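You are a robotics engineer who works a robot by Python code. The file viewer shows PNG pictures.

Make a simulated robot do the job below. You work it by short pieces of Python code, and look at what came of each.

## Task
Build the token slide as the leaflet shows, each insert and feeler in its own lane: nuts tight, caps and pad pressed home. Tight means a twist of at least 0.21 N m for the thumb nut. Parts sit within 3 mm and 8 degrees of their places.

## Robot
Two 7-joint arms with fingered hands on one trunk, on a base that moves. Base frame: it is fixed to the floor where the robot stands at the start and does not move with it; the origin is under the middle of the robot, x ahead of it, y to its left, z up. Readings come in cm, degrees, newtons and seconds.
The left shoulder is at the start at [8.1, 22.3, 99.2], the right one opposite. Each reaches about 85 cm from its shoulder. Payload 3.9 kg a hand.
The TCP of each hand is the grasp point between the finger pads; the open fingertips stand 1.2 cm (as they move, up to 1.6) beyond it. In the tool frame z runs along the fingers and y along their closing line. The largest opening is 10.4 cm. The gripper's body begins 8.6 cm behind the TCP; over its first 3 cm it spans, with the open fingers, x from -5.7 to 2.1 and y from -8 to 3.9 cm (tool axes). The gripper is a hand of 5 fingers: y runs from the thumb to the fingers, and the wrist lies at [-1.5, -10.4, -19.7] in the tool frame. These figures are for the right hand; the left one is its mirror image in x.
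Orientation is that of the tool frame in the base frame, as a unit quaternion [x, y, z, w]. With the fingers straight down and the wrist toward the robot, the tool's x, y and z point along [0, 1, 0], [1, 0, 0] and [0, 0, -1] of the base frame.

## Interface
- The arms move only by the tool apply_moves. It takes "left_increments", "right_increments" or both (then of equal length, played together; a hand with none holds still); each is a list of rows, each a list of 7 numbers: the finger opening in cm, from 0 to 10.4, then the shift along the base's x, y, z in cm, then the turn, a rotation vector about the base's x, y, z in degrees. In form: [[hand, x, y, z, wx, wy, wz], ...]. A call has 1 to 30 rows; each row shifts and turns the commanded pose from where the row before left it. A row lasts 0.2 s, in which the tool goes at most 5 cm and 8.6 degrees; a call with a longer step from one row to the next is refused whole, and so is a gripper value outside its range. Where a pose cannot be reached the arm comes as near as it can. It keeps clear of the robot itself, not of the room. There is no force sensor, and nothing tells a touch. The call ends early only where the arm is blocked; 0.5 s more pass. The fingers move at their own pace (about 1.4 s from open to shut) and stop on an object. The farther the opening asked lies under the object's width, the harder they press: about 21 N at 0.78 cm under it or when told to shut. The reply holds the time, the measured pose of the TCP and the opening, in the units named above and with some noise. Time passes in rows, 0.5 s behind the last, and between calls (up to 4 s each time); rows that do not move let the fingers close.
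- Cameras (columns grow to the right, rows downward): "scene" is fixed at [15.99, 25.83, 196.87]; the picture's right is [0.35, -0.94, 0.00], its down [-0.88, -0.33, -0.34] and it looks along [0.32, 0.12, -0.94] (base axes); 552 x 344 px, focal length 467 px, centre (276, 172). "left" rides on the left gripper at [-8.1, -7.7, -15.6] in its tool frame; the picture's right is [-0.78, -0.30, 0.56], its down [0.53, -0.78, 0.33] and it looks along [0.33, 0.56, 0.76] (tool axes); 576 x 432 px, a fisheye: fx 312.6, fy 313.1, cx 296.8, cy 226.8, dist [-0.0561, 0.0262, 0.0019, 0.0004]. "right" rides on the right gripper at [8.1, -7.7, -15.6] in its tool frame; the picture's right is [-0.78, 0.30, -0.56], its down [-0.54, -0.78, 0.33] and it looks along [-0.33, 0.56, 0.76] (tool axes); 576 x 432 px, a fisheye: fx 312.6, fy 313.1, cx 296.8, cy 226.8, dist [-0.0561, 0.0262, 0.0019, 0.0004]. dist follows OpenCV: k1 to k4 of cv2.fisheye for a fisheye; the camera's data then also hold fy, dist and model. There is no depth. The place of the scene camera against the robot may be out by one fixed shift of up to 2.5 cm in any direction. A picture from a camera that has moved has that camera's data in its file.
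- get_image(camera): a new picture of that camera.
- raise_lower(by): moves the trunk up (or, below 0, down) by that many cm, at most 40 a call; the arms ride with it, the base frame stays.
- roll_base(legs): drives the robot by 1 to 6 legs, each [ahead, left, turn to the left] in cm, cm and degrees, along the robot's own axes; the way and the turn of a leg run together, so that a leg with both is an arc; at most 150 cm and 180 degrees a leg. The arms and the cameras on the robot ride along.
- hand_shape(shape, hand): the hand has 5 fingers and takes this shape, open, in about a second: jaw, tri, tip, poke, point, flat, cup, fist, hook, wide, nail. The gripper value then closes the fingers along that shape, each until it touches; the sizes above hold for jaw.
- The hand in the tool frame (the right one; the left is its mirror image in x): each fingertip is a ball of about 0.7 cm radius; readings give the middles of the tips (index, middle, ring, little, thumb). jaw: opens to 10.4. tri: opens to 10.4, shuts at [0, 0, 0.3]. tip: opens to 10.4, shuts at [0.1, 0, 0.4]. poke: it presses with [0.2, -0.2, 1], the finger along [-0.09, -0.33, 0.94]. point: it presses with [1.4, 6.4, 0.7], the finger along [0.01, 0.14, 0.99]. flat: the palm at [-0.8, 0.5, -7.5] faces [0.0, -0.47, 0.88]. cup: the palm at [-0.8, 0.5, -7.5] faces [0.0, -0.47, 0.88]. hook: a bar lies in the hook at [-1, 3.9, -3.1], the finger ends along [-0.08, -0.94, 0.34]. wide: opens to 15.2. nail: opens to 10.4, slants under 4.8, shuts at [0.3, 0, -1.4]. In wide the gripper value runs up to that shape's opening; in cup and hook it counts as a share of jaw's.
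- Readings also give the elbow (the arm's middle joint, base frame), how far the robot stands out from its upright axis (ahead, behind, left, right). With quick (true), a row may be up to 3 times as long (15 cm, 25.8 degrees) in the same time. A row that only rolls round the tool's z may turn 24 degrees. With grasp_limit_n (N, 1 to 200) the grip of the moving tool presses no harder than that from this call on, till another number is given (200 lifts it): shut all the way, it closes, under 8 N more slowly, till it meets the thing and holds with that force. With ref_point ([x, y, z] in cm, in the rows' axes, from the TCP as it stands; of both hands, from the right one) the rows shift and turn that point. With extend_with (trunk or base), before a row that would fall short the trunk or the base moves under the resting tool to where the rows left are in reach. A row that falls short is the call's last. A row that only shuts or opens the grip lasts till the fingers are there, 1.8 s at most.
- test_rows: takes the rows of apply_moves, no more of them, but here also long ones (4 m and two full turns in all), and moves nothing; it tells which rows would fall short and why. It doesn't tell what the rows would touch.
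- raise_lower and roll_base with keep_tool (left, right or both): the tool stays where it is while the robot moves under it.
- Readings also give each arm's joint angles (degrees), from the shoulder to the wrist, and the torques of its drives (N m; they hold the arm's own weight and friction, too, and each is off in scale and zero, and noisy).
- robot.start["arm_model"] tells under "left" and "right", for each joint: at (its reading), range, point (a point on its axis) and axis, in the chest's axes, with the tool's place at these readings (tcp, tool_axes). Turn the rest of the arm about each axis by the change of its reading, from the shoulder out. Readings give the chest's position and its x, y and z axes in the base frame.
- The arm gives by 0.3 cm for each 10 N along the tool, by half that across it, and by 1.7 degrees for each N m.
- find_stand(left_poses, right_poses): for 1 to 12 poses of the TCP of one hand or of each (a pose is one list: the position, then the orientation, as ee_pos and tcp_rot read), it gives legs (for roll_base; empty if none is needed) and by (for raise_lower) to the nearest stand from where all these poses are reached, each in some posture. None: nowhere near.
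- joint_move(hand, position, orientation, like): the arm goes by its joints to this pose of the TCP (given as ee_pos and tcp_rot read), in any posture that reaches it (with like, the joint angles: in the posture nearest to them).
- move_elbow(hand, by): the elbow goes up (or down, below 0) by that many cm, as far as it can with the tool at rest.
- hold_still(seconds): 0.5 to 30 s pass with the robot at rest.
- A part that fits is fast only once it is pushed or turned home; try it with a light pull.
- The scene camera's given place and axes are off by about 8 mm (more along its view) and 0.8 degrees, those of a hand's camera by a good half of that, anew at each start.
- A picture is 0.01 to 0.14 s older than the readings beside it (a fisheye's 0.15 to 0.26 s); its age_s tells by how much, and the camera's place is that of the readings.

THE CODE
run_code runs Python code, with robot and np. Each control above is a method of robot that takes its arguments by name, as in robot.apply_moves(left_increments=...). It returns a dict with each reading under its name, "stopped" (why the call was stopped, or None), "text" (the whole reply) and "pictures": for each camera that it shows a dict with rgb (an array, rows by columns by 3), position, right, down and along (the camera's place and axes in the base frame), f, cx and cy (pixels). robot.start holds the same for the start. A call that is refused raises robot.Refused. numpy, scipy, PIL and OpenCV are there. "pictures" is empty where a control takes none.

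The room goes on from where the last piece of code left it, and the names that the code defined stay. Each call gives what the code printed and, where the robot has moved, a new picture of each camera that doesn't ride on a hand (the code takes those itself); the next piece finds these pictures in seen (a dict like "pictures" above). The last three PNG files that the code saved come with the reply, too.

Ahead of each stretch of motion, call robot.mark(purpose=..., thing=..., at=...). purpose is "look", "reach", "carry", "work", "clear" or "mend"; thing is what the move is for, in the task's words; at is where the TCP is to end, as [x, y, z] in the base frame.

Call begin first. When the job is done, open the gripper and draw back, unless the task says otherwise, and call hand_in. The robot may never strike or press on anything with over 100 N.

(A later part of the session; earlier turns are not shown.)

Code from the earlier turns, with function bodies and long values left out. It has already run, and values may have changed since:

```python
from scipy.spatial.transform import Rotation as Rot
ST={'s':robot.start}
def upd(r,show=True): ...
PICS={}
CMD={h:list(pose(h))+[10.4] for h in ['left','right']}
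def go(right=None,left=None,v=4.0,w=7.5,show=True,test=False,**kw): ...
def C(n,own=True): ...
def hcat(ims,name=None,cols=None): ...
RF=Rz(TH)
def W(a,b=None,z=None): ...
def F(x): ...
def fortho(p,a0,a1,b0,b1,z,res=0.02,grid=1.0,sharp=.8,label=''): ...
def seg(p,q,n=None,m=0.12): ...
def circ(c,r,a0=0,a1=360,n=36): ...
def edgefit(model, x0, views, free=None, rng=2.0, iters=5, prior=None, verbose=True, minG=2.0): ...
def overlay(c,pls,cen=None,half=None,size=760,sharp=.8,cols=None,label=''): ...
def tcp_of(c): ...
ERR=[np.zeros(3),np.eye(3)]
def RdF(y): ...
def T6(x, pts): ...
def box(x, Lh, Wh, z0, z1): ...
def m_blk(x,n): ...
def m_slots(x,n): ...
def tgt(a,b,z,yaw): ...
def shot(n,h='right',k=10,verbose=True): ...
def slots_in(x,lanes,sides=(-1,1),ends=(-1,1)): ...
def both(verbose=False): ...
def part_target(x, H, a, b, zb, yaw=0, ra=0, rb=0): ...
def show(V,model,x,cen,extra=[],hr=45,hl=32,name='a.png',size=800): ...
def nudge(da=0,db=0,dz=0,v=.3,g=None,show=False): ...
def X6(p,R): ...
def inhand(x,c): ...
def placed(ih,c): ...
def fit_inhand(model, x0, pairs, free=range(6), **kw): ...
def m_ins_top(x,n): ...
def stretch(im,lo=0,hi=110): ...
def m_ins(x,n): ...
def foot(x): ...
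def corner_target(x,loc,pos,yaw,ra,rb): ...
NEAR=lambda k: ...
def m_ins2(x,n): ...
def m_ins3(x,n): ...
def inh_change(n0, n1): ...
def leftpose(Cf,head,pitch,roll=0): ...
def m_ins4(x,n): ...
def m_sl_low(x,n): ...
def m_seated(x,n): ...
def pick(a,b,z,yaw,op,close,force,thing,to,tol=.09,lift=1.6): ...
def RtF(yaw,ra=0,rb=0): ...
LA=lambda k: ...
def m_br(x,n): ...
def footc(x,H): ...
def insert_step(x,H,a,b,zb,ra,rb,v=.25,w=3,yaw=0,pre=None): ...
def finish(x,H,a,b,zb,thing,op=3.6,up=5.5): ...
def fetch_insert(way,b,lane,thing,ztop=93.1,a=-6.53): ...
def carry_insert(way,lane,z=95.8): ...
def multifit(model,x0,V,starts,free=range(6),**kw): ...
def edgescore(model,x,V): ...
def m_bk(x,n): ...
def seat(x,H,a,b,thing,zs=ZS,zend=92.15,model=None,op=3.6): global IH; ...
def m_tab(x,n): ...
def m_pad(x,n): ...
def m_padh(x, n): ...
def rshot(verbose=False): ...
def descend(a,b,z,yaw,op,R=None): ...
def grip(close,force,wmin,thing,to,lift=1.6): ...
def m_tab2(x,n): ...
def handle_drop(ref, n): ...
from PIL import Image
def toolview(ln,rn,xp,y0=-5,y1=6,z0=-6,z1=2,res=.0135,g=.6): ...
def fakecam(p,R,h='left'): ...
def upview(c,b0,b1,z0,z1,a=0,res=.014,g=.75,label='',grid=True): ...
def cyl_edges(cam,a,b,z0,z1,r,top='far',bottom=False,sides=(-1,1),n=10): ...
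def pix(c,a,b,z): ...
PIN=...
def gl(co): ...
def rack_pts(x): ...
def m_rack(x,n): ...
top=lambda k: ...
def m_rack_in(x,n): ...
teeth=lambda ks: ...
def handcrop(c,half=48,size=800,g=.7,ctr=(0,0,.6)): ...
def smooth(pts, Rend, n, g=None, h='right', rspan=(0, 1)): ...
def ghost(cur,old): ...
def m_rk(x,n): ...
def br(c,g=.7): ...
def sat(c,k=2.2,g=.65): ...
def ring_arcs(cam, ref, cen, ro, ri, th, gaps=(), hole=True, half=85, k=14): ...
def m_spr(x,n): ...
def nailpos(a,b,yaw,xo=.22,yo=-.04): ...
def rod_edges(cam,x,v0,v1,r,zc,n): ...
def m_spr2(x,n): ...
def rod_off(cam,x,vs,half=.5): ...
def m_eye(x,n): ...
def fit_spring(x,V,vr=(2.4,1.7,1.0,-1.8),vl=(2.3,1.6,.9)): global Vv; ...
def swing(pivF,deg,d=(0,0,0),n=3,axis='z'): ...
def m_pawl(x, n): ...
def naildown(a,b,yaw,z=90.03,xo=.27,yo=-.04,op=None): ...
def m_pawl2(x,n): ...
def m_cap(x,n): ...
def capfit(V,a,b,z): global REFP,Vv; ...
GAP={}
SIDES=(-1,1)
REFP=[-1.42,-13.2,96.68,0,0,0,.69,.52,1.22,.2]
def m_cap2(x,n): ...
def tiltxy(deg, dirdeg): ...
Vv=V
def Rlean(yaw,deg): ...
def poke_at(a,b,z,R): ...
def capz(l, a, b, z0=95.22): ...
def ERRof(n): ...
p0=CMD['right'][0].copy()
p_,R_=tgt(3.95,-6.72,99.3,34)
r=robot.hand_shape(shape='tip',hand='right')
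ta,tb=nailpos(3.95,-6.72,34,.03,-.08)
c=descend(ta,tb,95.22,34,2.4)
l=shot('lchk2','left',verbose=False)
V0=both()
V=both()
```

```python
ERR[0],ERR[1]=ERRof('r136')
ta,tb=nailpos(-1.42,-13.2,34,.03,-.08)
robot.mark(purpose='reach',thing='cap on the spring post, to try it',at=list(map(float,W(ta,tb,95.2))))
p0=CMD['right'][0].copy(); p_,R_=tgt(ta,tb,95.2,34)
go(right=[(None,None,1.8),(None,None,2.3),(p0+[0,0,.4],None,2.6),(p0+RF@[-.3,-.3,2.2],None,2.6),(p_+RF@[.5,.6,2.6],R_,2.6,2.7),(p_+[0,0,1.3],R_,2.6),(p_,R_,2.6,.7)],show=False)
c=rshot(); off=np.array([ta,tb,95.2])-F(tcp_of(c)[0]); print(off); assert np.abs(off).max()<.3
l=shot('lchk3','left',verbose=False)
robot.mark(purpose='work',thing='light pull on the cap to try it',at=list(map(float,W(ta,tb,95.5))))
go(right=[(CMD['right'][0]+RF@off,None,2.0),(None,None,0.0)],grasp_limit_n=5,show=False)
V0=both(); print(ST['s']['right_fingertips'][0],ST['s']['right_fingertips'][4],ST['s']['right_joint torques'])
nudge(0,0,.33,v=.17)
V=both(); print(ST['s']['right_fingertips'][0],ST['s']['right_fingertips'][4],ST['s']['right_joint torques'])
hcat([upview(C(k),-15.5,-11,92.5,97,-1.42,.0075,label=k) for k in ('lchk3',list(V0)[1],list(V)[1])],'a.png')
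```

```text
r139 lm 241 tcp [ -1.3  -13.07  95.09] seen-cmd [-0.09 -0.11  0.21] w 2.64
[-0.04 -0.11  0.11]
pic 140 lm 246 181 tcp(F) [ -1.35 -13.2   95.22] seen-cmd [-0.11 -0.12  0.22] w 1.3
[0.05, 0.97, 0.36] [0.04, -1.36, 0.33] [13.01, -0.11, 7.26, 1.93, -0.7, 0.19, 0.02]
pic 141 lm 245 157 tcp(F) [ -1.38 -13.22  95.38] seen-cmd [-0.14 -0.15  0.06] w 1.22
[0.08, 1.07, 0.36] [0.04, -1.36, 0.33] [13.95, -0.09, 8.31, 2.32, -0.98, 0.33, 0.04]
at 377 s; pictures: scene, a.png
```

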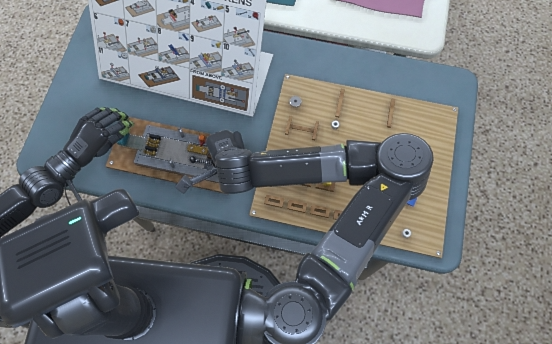

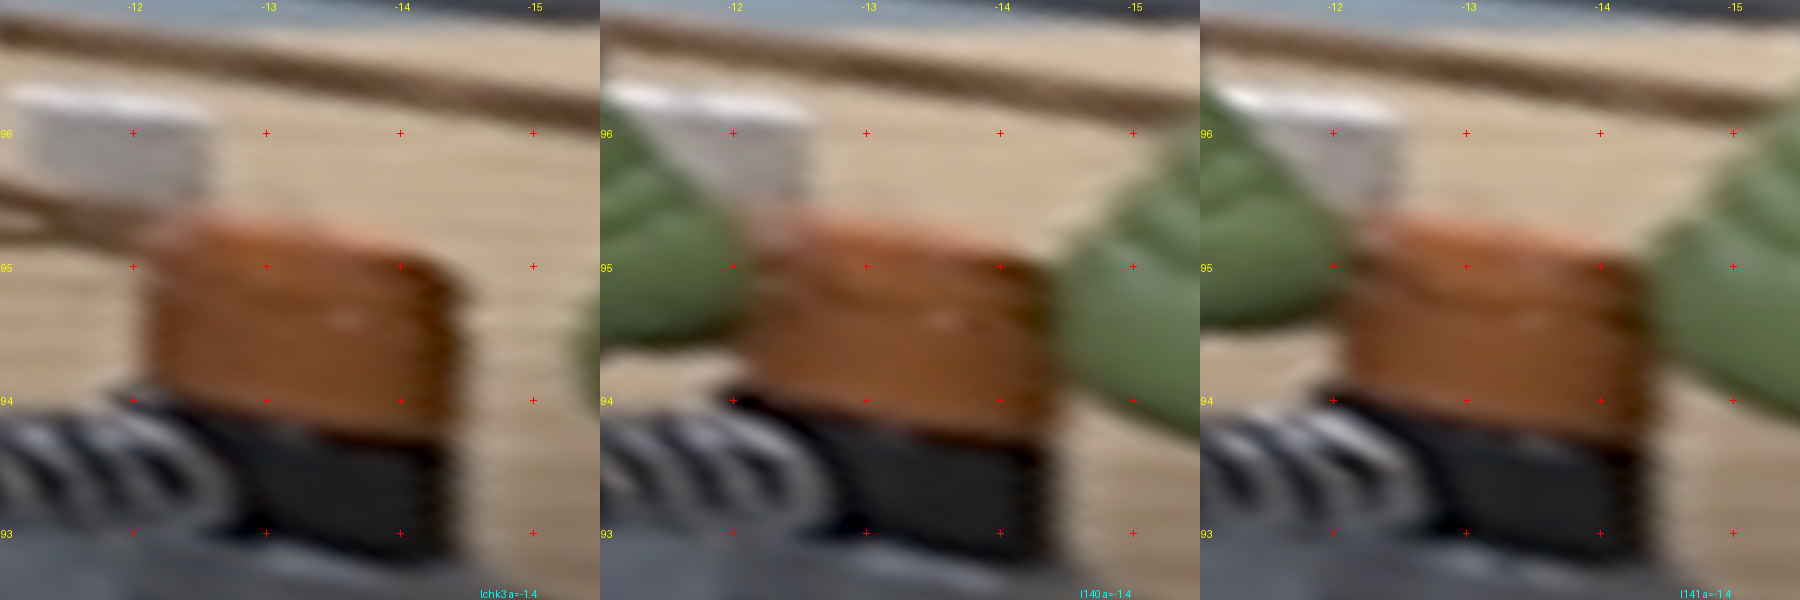

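```python
ERR[0],ERR[1]=ERRof('r139')
robot.mark(purpose='clear',thing='cap on the spring post',at=list(map(float,W(0,-16,99.5))))
p0=CMD['right'][0].copy()
go(right=[(None,None,1.8),(None,None,2.3),(p0+[0,0,.4],None,2.6),(p0+[0,0,2],None,2.6),(tgt(0,-16,99.5,38)[0],RdF(38),2.6,2)],show=False)
hcat([fortho(C(n),11,22,-42,-31,92.1,res=.025,label=n) for n in ['r106','r107','r5','r95']]+[fortho(C(n),-12,-1,-63,-52,92.1,res=.025,label=n) for n in ['r4','r15','r47','r17']],'b.png',4)
```

```text
at 380 s; pictures: scene, b.png
```

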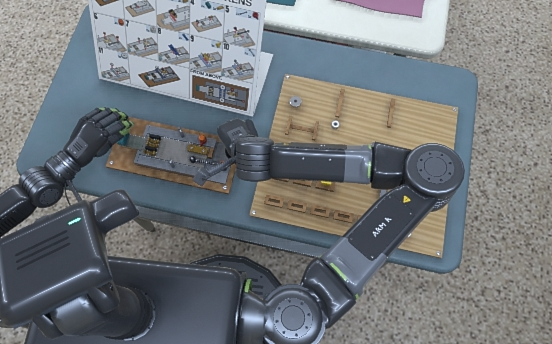

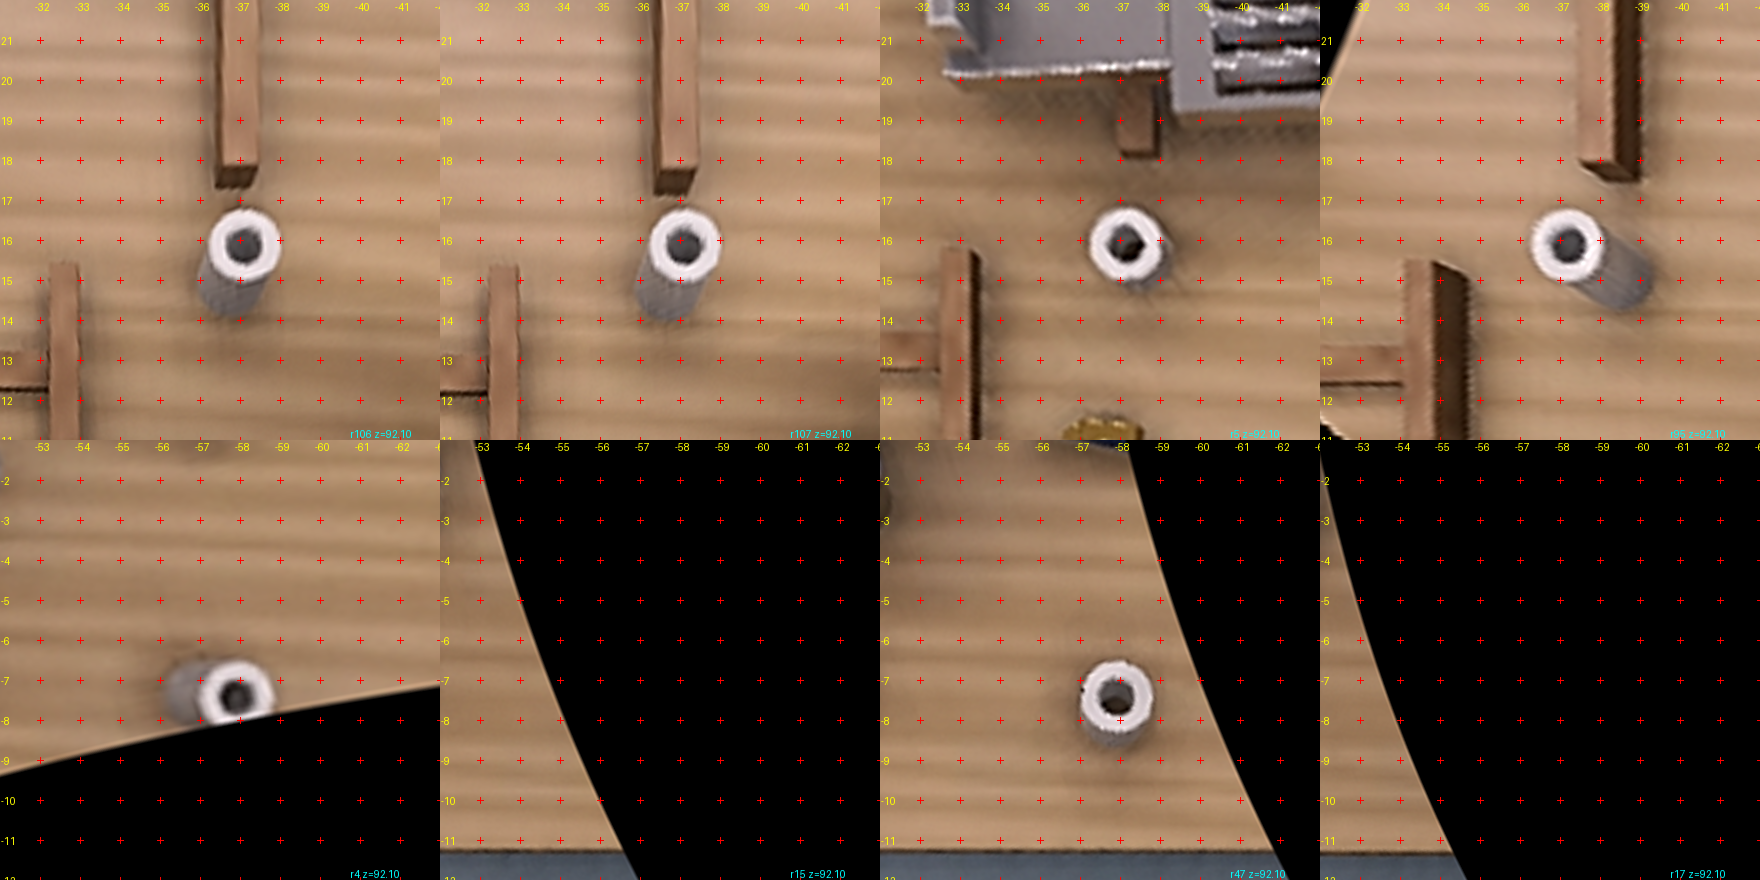

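```python
def m_ring(x,n):
    return [T6(x,e) for e in ring_arcs(Vv[n],REFP,((0,0),(0,0)),x[6],x[7],x[8],GAP.get(n,[]),hole=n[0]!='l')]
GAP={}; Vv={k:C(k) for k in ['r106','r107','r5','r95']}; REFP=[15.87,-37.1,92.15,0,0,0,.9,.47,1.4]
xs1=edgefit(m_ring,REFP,Vv,free=[0,1,2,6,7,8],rng=1.5)
ims=[overlay(Vv[k],m_ring(xs1,k),size=350,label=k) for k in Vv]
ta,tb=nailpos(xs1[0],xs1[1],70,0,.15)
robot.mark(purpose='reach',thing='spacer',at=list(map(float,W(ta,tb,92.15))))
r=robot.hand_shape(shape='tri',hand='right'); upd(r,False); CMD['right'][2]=10.4
p_,R_=tgt(ta,tb,94.9,70)
go(right=smooth([W(7,-27,99.5),p_+RF@[-1.2,1.4,2.5],p_],R_,11,g=2.8))
c=rshot(); n=list(PICS)[-1]; print(ST['s']['right_fingertips']); Vv={n:c}
hcat(ims+[overlay(c,m_ring(xs1,n),size=350,half=50,label=n)],'a.png')
```

```text
fit [ 15.91 -37.13  92.04   0.     0.     0.     0.89   0.45   1.33] sd [0.01 0.01 0.01 0.01 0.01 0.03] rms 0.27
right t 383.8 pos [67.4  29.97 94.9 ] err [-0.11 -0.25  0.21] roterr [ 0.16  0.16 -0.04] w 2.78 q [ 84.  62. -94.  86. 116. -53. -50.] elb [ 42.   2. 120.]
r142 lm 219 tcp [ 15.76 -37.42  94.91] seen-cmd [-0.2  -0.26  0.22] w 2.78
[[0.82, 2.16, 0.38], [-0.79, 2.1, 0.44], [-2.5, -0.73, -5.61], [-3.56, -0.83, -6.16], [0.02, -2.17, 0.32]]
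at 384 s; pictures: scene, a.png
```

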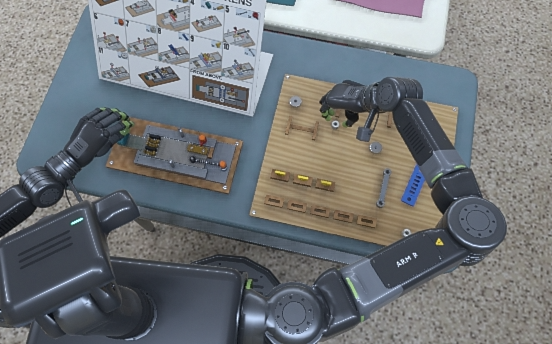

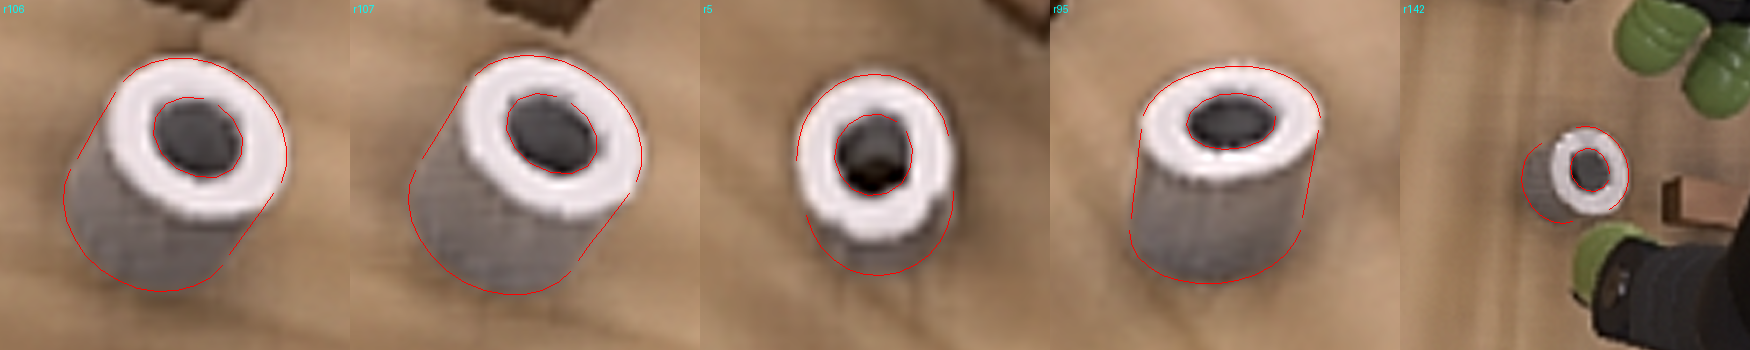

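```python
c=descend(ta,tb,92.06,70,2.8); n=list(PICS)[-1]; Vv={n:c}; im0=overlay(c,m_ring(xs1,n),size=600,half=45,label=n)
xx=edgefit(m_ring,xs1,Vv,free=[0,1],rng=2); off=np.array([ta,tb,92.06])-F(tcp_of(c)[0]); assert np.abs(xx[:2]-xs1[:2]).max()<.2 and np.abs(off).max()<.25
go(right=[(CMD['right'][0]+RF@off,None,0.0),(None,None,0.0)],grasp_limit_n=8,show=False); ft=ST['s']['right_fingertips']; print('closed',ST['s']['right_grip_width'],ft)
robot.mark(purpose='carry',thing='spacer for the far stud',at=list(map(float,W(4,-1.6,94.6))))
nudge(0,0,1.6,v=.8)
c=rshot(); n=list(PICS)[-1]; print(ST['s']['right_fingertips'])
hcat([im0,handcrop(c,45,600)],'a.png')
```

```text
r143 lm 166 tcp [ 15.8  -37.13  92.08] seen-cmd [-0.26 -0.12  0.24] w 2.78
 off [-0.06  0.14  0.02]
fit [ 15.9  -37.15  92.04   0.     0.     0.     0.89   0.45   1.33] sd [0.01 0.01] rms 0.35
closed 1.13 [[0.88, 1.24, 0.4], [-0.88, 1.13, 0.34], [-2.5, -0.73, -5.61], [-3.56, -0.83, -6.16], [0.01, -1.58, 0.33]]
r144 lm 190 tcp [ 15.9  -37.35  93.64] seen-cmd [-0.23 -0.21  0.22] w 0.68
[[0.91, 1.16, 0.52], [-0.91, 1.1, 0.33], [-2.5, -0.52, -6.45], [-3.68, -0.65, -6.95], [-0.16, -1.33, 0.34]]
at 388 s; pictures: scene, a.png
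```

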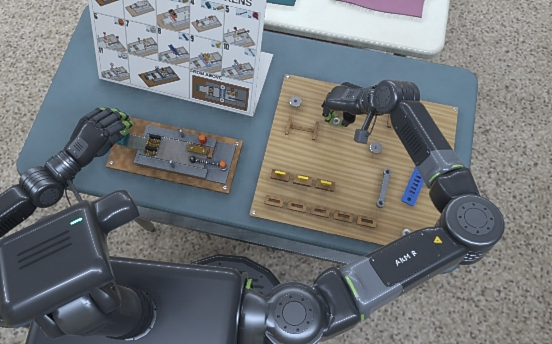

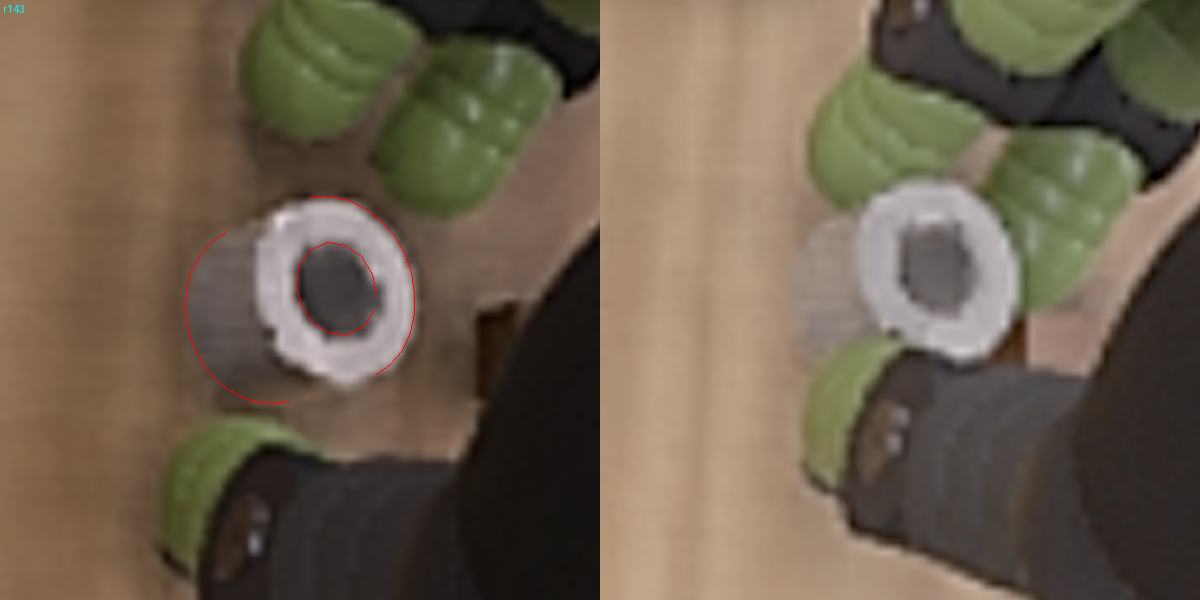

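```python
def m_ring2(x,n):
    ro,ri,H=x[6:9]; cl=(F(Vv[n]['position'])-np.array(REFP[:3])); ang=np.degrees(np.arctan2(-cl[1],-cl[0]))
    pt=lambda t,r,z:(r*np.cos(np.radians(t)),r*np.sin(np.radians(t)),z)
    if n[0]=='l':
        L=[circ((0,0,-H),ro,ang+135,ang+225,12),circ((0,0,0),ro,ang-40,ang+40,8)]+[seg(pt(ang+90*s,ro,-H+.45),pt(ang+90*s,ro,-H),4,.05) for s in SIDES]
    else:
        L=[circ((0,0,0),ri,0,340,16),circ((0,0,0),ro,ang-60,ang+200,22),circ((0,0,-H),ro,ang+120,ang+185,8)]
    return [T6(x,e) for e in L]
def ringfit(V,x0,spread=.12,rng=1.8,pr=4):
    global Vv,REFP
    Vv=V; REFP=list(x0)
    x=multifit(m_ring2,x0,V,[np.array([da,db,0,0,0,0]) for da in (-spread,0,spread) for db in (-spread,0,spread)] if spread else [np.zeros(6)],free=[0,1,2,4,5],rng=rng,prior=[.5,.5,.3,10,pr,pr]+[1]*3)
    x=edgefit(m_ring2,x,V,free=[0,1,2,4,5],rng=1.2,prior=[.5,.5,.3,10,pr,pr]+[1]*3); print('foot',footc(x,x[8])); return x
def studview(V,x,k,m=m_ring2,size=800,half=35):
    hcat([overlay(br(V[n],.85),m(x,n)+cyl_edges(V[n],*PIN[k][:2],96,PIN[k][2],.4),size=size,half=half,label=n) for n in V],'a.png')
ta,tb=nailpos(*PIN['studF'][:2],58,0,.2)
p_,R_=tgt(ta,tb,99.75,58)
go(right=smooth([CMD['right'][0]+RF@[-1.5,1.5,3.5],W(7,-22,101),p_+RF@[.3,-3,1.1],p_],R_,19))
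V=both(); rn,lnm=list(V); print(ST['s']['right_fingertips']); SIDES=()
t=F(tcp_of(V[rn])[0]); x=ringfit(V,[t[0]+.2*.53,t[1]+.2*.85,t[2]-.03,0,0,0,.89,.45,1.3])
studview(V,x,'studF')
```

```text
right t 393.3 pos [50.74 63.78 99.78] err [-0.18 -0.16  0.25] roterr [0.41 0.13 0.05] w 0.88 q [ 96.  20. -99. 107.  66. -52.  46.] elb [ 52.  24. 124.]
pic 145 lm 222 124 tcp(F) [ 3.97 -1.62 99.73] seen-cmd [-0.16 -0.13  0.2 ] w 0.92
[[0.77, 1.22, 0.51], [-0.91, 1.1, 0.33], [-2.47, -0.51, -6.51], [-3.68, -0.65, -6.95], [-0.16, -1.33, 0.34]]
best 0.55 [ 4.09 -1.49 99.73  0.   -2.12 -3.64]
fit [ 4.1  -1.49 99.73  0.   -2.41 -3.64  0.89  0.45  1.3 ] sd [0.02 0.01 0.01 1.57 0.88] rms 0.37
foot [ 4.18 -1.54 98.43]
at 394 s; pictures: scene, a.png
```

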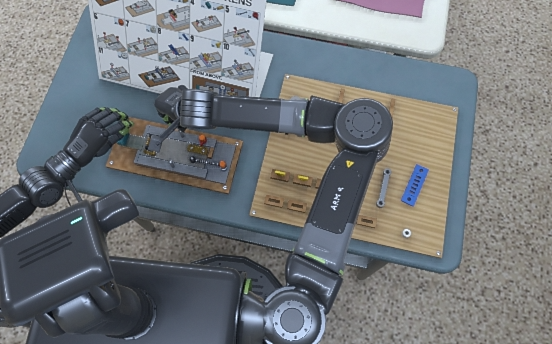

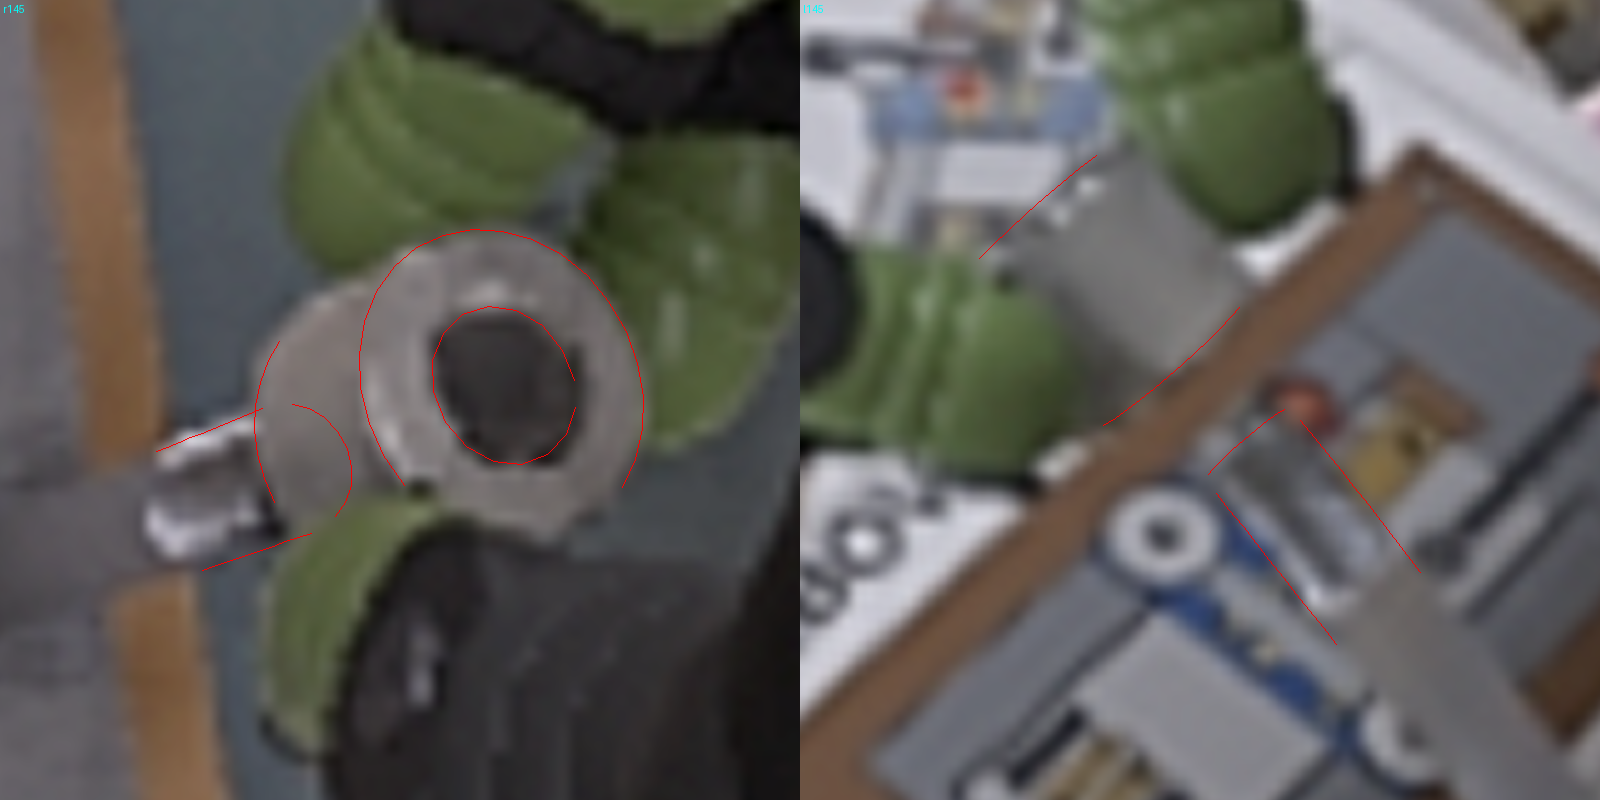

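```python
SIDES=(-1,); x=ringfit(V,x,0)
IH=inhand(x,V[rn])
V,x=insert_step(x,1.3,*PIN['studF'][:2],97.82,0,0,v=.22); rn,lnm=list(V)
x2=ringfit(V,x,0,pr=2); studview(V,x2,'studF',size=700)
```

```text
best 0.55 [ 4.09 -1.49 99.73  0.   -2.03 -3.76]
fit [ 4.09 -1.49 99.73  0.   -2.24 -3.85  0.89  0.45  1.3 ] sd [0.02 0.01 0.01 1.2  0.91] rms 0.35
foot [ 4.18 -1.54 98.44]
pic 146 lm 208 117 tcp(F) [ 3.89 -1.72 99.13] seen-cmd [-0.16 -0.19  0.21] w 0.92
foot [ 4.   -1.59 97.83] angles [-0.17 -0.2   0.18]
best 0.57 [ 4.06 -1.57 99.09 -0.17 -1.12  2.86]
fit [ 4.05 -1.58 99.09 -0.17 -1.1   2.83  0.89  0.45  1.3 ] sd [0.01 0.01 0.01 1.02 0.68] rms 0.39
foot [ 3.99 -1.6  97.8 ]
at 396 s; pictures: scene, a.png
```

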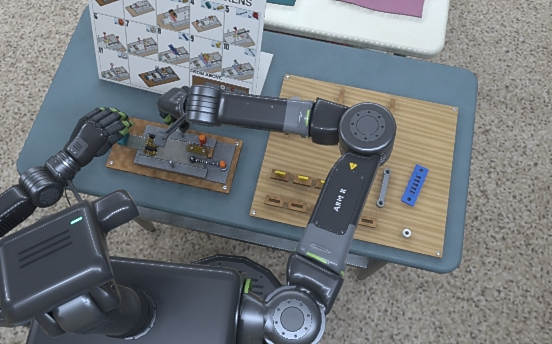

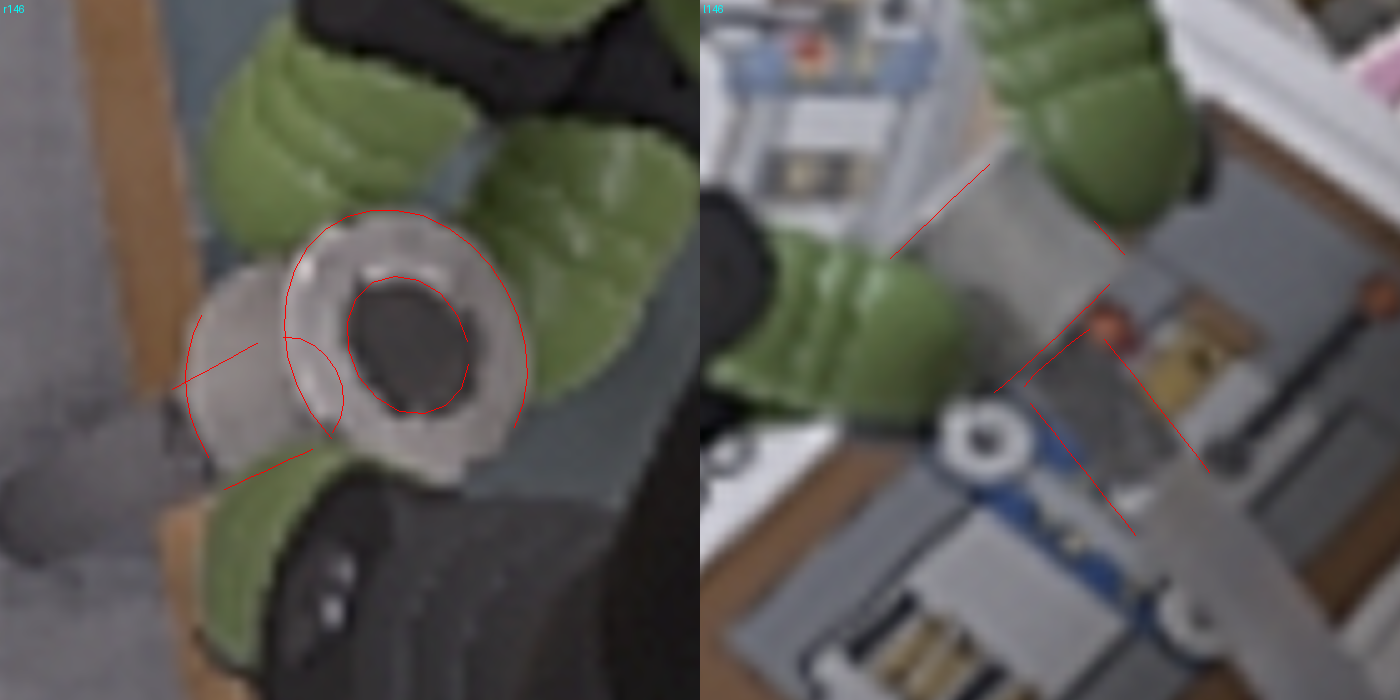

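```python
x=.4*x+.6*x2; IH=inhand(x,V[rn])
robot.mark(purpose='work',thing='spacer onto the far stud',at=list(map(float,W(3.9,-1.65,94.5))))
V,x=insert_step(x,1.3,4.01,-1.525,97.2,0,0,v=.15,pre=.58); rn,lnm=list(V); Vv=V; REFP=list(x)
print(ST['s']['right_joint torques'],PICS['r146']['st']['right_joint torques'])
studview(V,x,'studF',size=700)
```

```text
pic 147 lm 201 103 tcp(F) [ 3.84 -1.67 98.54] seen-cmd [-0.18 -0.2   0.23] w 0.82
foot [ 3.99 -1.53 97.22] angles [-0.18  0.14 -0.03]
[15.48, 0.16, 8.36, 0.64, -0.32, 0.61, -0.01] [15.45, -0.59, 8.37, 0.53, -0.32, 0.63, 0.03]
at 397 s; pictures: scene, a.png
```

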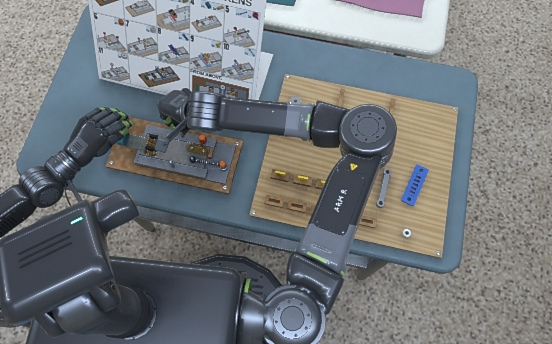

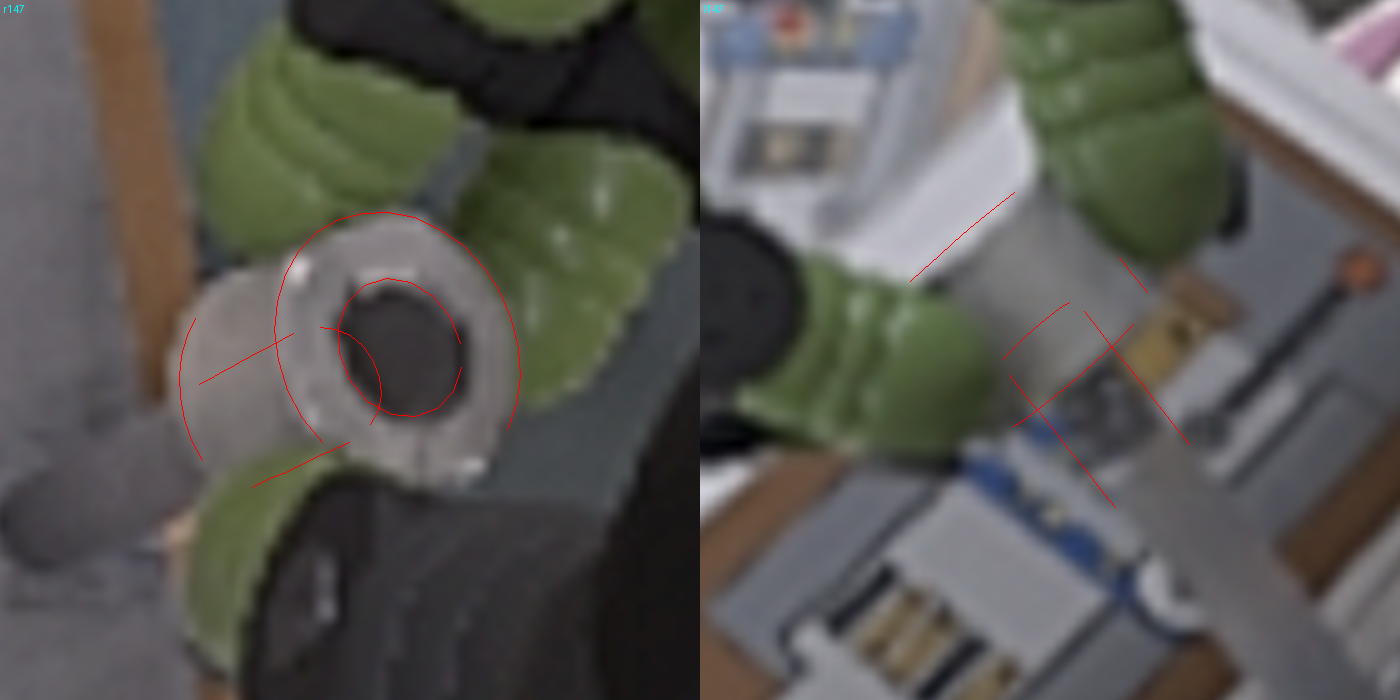

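```python
def slide_down(x,H,a,b,zs,v=.4,yaw=0,lim=.15):
    l0=(RF.T@ERR[0])[2]
    for z in zs:
        V,x=insert_step(x,H,a,b,z,0,0,v=v,yaw=yaw); print(ST['s']['right_joint torques'])
        if (RF.T@ERR[0])[2]-l0>lim: print('LOAD'); break
    return V,x
V,x=slide_down(x,1.3,4.01,-1.53,[96.0,93.25],v=.45); Vv=V; REFP=list(x)
studview(V,x,'studF',size=700,half=50)
```

```text
pic 148 lm 192 96 tcp(F) [ 3.84 -1.64 97.23] seen-cmd [-0.21 -0.17  0.15] w 0.82
foot [ 3.99 -1.5  95.92] angles [-0.19  0.12 -0.06]
[15.63, -0.88, 8.42, 1.04, -0.25, 0.71, 0.03]
pic 149 lm 173 110 tcp(F) [ 3.84 -1.69 94.61] seen-cmd [-0.23 -0.19  0.19] w 0.71
foot [ 3.99 -1.56 93.29] angles [ 0.03 -0.15 -0.12]
[15.22, -0.25, 8.13, 1.61, -0.15, 0.59, 0.02]
at 401 s; pictures: scene, a.png
```

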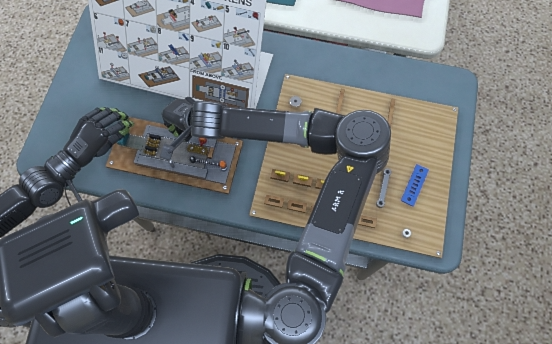

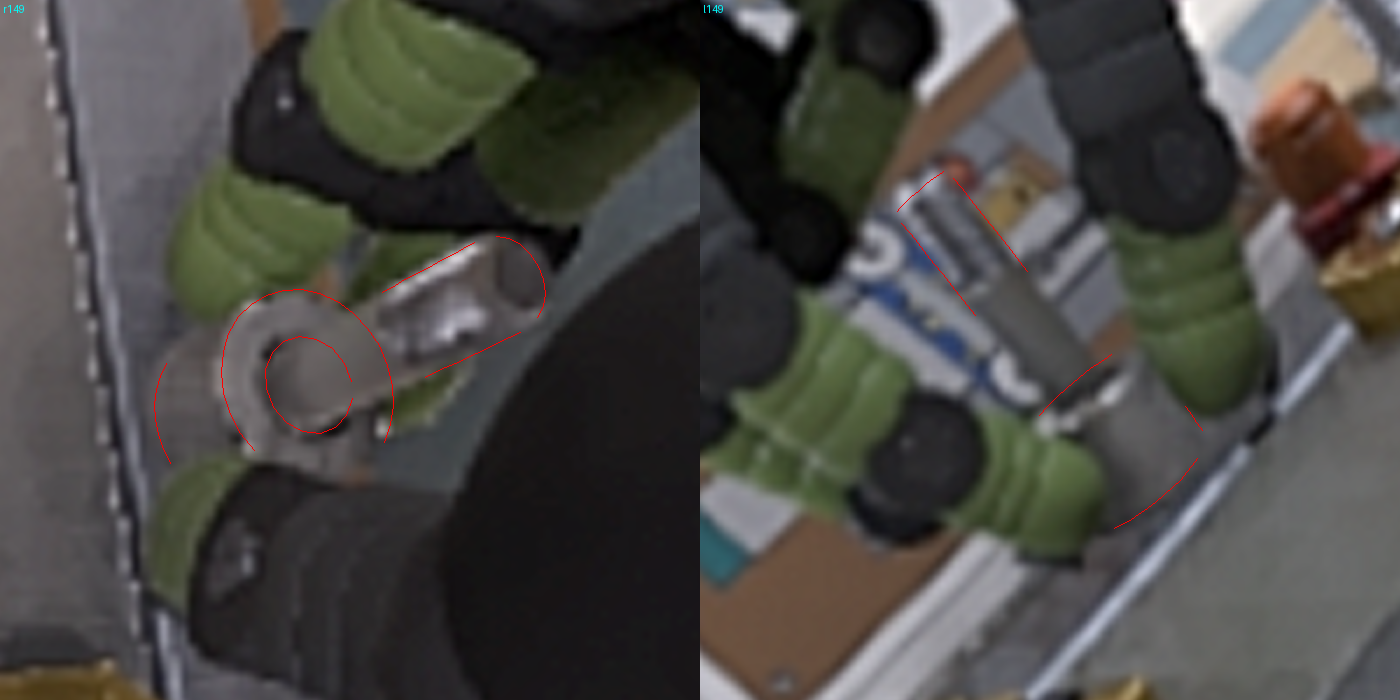

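```python
robot.mark(purpose='clear',thing='spacer on the far stud',at=list(map(float,W(4,-1.6,100))))
yv=CMD['right'][1][:,1]; p0=CMD['right'][0]+yv*.12
go(right=[(p0,None,1.4),(None,None,1.9),(p0+[0,0,.1],None,2.2),(p0+[0,0,.6],None,2.2),(p0+[0,0,1.6],None,2.8),(p0+[0,0,5.3],None,2.8,1.9)],show=False)
ta,tb=nailpos(-7.42,-57.9,45,0,.15)
robot.mark(purpose='reach',thing='second spacer',at=list(map(float,W(ta,tb,92.1))))
p_,R_=tgt(ta,tb,94.9,45)
way=smooth([W(3.6,-5,101),W(-2,-32,100.5),p_+RF@[.5,4,3],p_],R_,20,g=2.8)
r=go(right=way+[(p_+[0,0,-3],None,None)],test=True)
if 'every row is in reach' in r['text']:
    go(right=way)
    c=rshot(); n=list(PICS)[-1]; GAP={}; Vv={k:C(k) for k in ['r47',n]}; REFP=[-7.42,-57.9,92.04,0,0,0,.89,.45,1.3]
    xs2=edgefit(m_ring,REFP,Vv,free=[0,1,2],rng=1.8,prior=[1,1,.05]+[1]*6)
    l=shot('lchk4','left',verbose=False)
    hcat([overlay(c,m_ring(xs2,n),size=500,half=40,label=n),Image.fromarray(c['rgb']),upview(l,-5,2,92,98.5,4,.012)],'a.png')
```

```text
21 rows: every row is in reach
right fingertips at the last pose, as now bent (base frame): [[47.7, 8.7, 91.5], [49.1, 7.6, 91.5], [48.7, 4.5, 97.5], [49.6, 3.6, 98.2], [45.8, 4.8, 91.7]]
right t 408.6 pos [47.24  6.58 94.93] err [-0.05 -0.01  0.22] roterr [ 0.11 -0.33  0.01] w 2.87 q [ 101.  120. -109.  117.  108.  -57.  -50.] elb [ 13.  -7. 118.]
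r150 lm 87 tcp [ -7.41 -57.81  94.94] seen-cmd [-0.11  0.01  0.24] w 2.87
fit [ -7.42 -57.91  92.12   0.     0.     0.     0.89   0.45   1.3 ] sd [0.03 0.01 0.05] rms 0.30
at 409 s; pictures: scene, a.png
```

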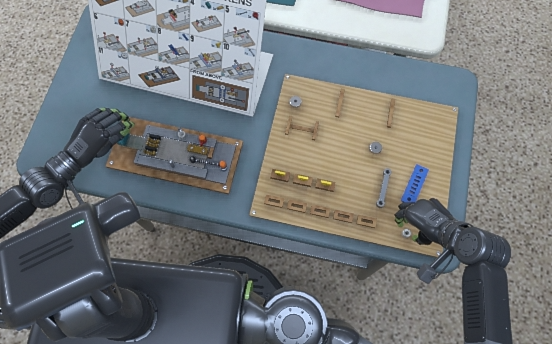

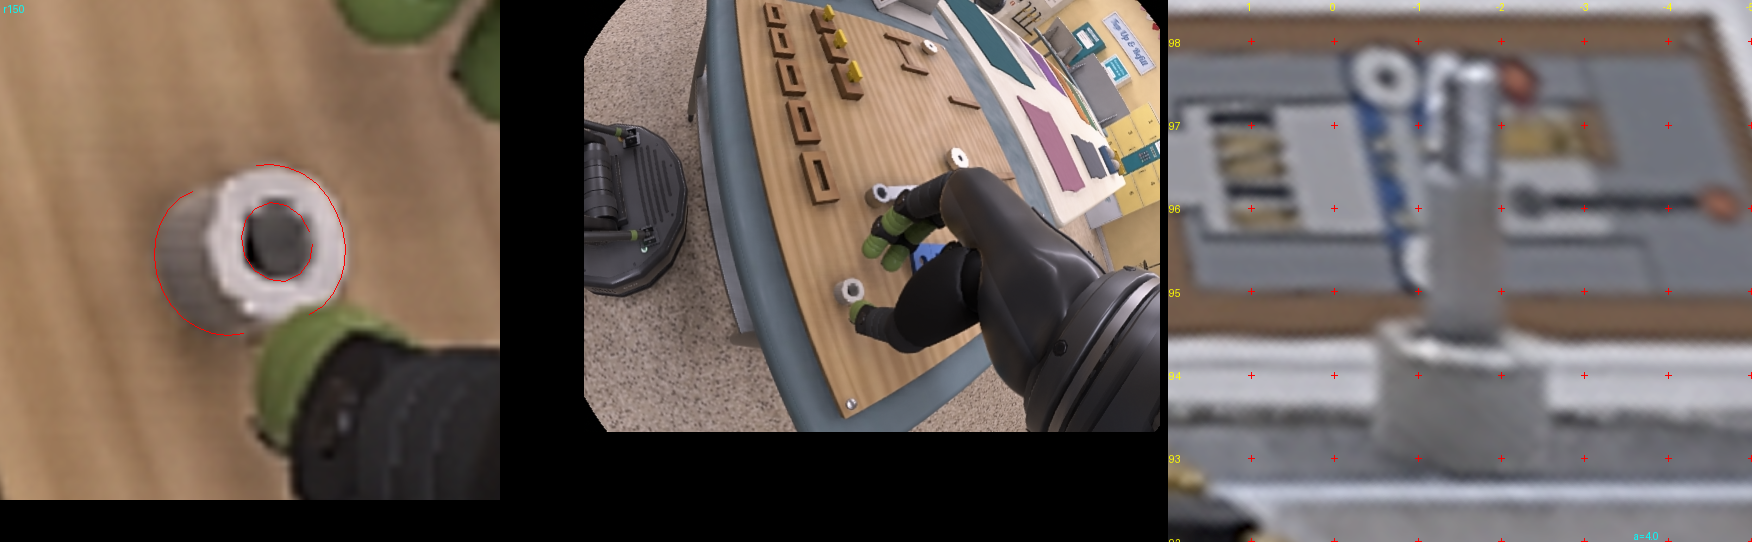

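```python
c=descend(ta,tb,92.1,45,2.8); n=list(PICS)[-1]; Vv={n:c}
xx=edgefit(m_ring,xs2,Vv,free=[0,1],rng=2); off=np.array([ta,tb,92.1])-F(tcp_of(c)[0]); assert np.abs(xx[:2]-xs2[:2]).max()<.2 and np.abs(off).max()<.25
go(right=[(CMD['right'][0]+RF@off,None,0.0),(None,None,0.0)],grasp_limit_n=8,show=False); ft=ST['s']['right_fingertips']; print('closed',ST['s']['right_grip_width'],ft)
assert ft[0][1]-ft[4][1]>2.1
robot.mark(purpose='carry',thing='spacer for the near stud',at=list(map(float,W(-4.1,-1.7,94.6))))
ta,tb=nailpos(*PIN['studN'][:2],47,0,.2)
p_,R_=tgt(ta,tb,99.7,47)
p0=CMD['right'][0].copy()
go(right=smooth([p0+[0,0,1.5],p0+RF@[.2,2,4.5],W(-5,-28,100.5),p_+RF@[0,-3,1.1],p_],R_,25))
V=both(); rn,lnm=list(V); print(ST['s']['right_fingertips']); SIDES=(-1,1)
t=F(tcp_of(V[rn])[0]); x=ringfit(V,[t[0]+.2*.68,t[1]+.2*.73,t[2]-.03,0,0,0,.89,.45,1.3],pr=3)
studview(V,x,'studN',half=45)
```

```text
r151 lm 57 tcp [ -7.58 -57.98  92.13] seen-cmd [-0.16  0.03  0.27] w 2.87
 off [-0.05  0.03  0.03]
fit [ -7.42 -57.88  92.12   0.     0.     0.     0.89   0.45   1.3 ] sd [0.01 0.01] rms 0.27
closed 1.3 [[0.87, 1.26, 0.38], [-0.79, 0.98, 0.35], [-2.47, -0.7, -5.9], [-3.58, -0.8, -6.59], [0.11, -1.4, 0.19]]
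right t 415.1 pos [ 46.16  27.21 100.48] err [  3.25 -35.39   1.05] roterr [ 0.69  0.15 -1.61] w 1.06 q [ 94.  98. -96. 144.  83. -52.   9.] elb [ 25.  -8. 121.]
pic 152 lm 287 197 tcp(F) [ -5.64 -37.34 100.42] seen-cmd [ -1.65 -35.62   0.99] w 0.83
[[0.91, 1.11, 0.44], [-0.95, 1.0, 0.35], [-2.55, -0.35, -6.47], [-3.65, -0.6, -6.99], [-0.05, -1.4, 0.32]]
best 0.37 [ -5.57 -37.3  100.33   0.    -0.51   1.73]
fit [ -5.56 -37.29 100.31   0.    -0.61   1.8    0.89   0.45   1.3 ] sd [0.09 0.01 0.13 1.77 1.1 ] rms 0.29
foot [ -5.6  -37.31  99.02]
at 416 s; pictures: scene, a.png
```

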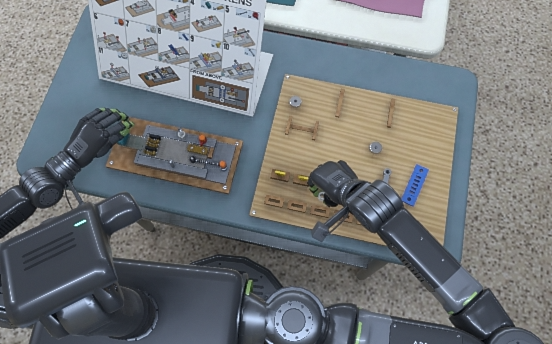

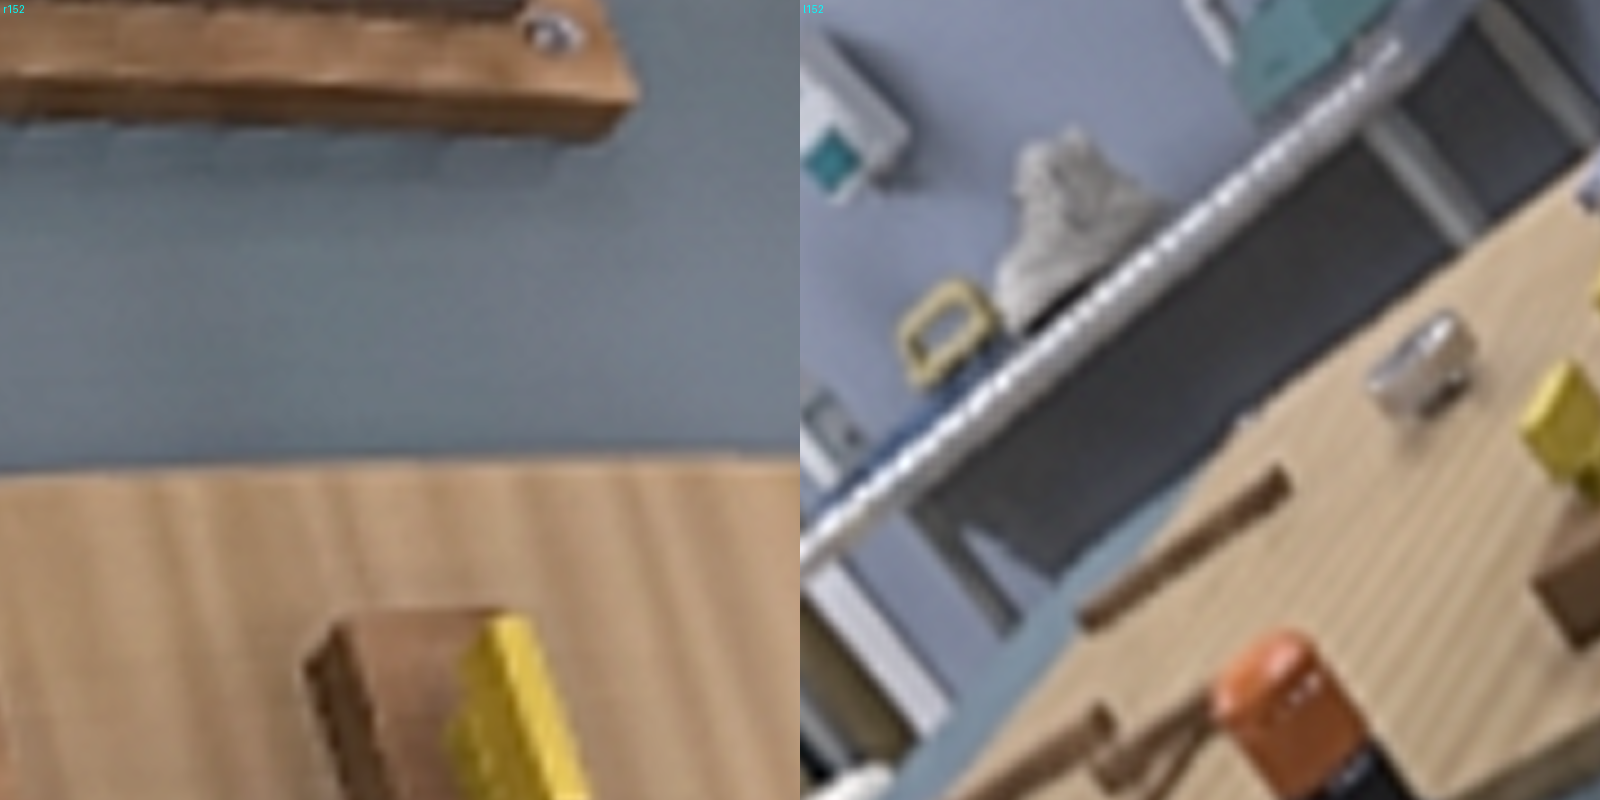

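```python
print(robot.start['arm_model']['right'])
print(ST['s']['text'])
handcrop(C('r152'),45,500).save('a.png')
```

```text
{'at': [146.35, 13.66, -66.94, 84.2, -87.68, 114.16, -107.83], 'range': [[-66.0, 170.0], [-23.0, 147.0], [-147.0, 147.0], [2.0, 144.0], [-164.0, 164.0], [-115.0, 115.0], [-172.0, 172.0]], 'point': [[3.28, -16.11, -0.27], [3.29, -23.07, -0.32], [8.52, -25.44, 7.66], [20.31, -29.19, 27.07], [19.91, -21.51, 33.27], [16.71, -3.79, 43.2], [21.06, -3.73, 39.84]], 'axis': [[0.002, -1.0, -0.0074], [0.8367, 0.0057, -0.5476], [0.5326, -0.2412, 0.8113], [-0.8198, -0.3854, 0.4235], [-0.1557, 0.8617, 0.4829], [-0.5838, 0.3141, -0.7487], [0.7907, 0.0109, -0.6121]], 'slides': [False, False, False, False, False, False, False], 'tcp': [31.97, -2.02, 26.94], 'tool_axes': [[-0.0036, 0.9999, 0.0132], [0.9648, 0.0, 0.2631], [0.2631, 0.0136, -0.9647]]}
clock: 415.6
left_ee_pos: [46.27, 75.07, 98.88]
left_tcp_rot: [0.746, 0.47, 0.305, 0.359]
left_grip_width: 0.89
left_shape: jaw
left_fingertips: [[-0.64, 1.23, 0.4], [1.13, 1.24, 0.37], [2.69, 1.35, -0.01], [4.29, 1.46, -1.21], [0.13, -1.32, 0.23]]
left_joint angles: [-12.6, 63.6, -15.7, 126.8, 65.4, 9.4, -20.7]
left_joint torques: [5.11, 8.44, 4.89, 3.96, 0.06, 1.15, 0.06]
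left_elbow: [-1.49, 95.77, 106.2]
right_ee_pos: [46.06, 27.05, 100.39]
right_tcp_rot: [0.312, 0.95, 0.001, -0.004]
right_grip_width: 0.83
right_shape: tri
right_fingertips: [[0.91, 1.11, 0.44], [-0.95, 1.0, 0.35], [-2.55, -0.35, -6.47], [-3.65, -0.6, -6.99], [-0.05, -1.4, 0.32]]
right_joint angles: [94.3, 98.2, -95.9, 143.8, 82.7, -52.1, 9.0]
right_joint torques: [3.82, -0.43, 6.2, 0.83, -0.02, 0.75, 0.01]
right_elbow: [25.12, -7.52, 120.54]
trunk travel left (down, up): [-32.6, 6.5]
robot x, y, heading: [11.77, 45.95, 14.6]
stands out: [44.1, 35.2, 59.4, 61.8]
chest position: [9.2, 45.1, 121.19]
chest axes: [[0.9661, 0.2575, -0.0155], [-0.2576, 0.9663, 0.0002], [0.0151, 0.0038, 0.9999]]
at 416 s; pictures: a.png
```

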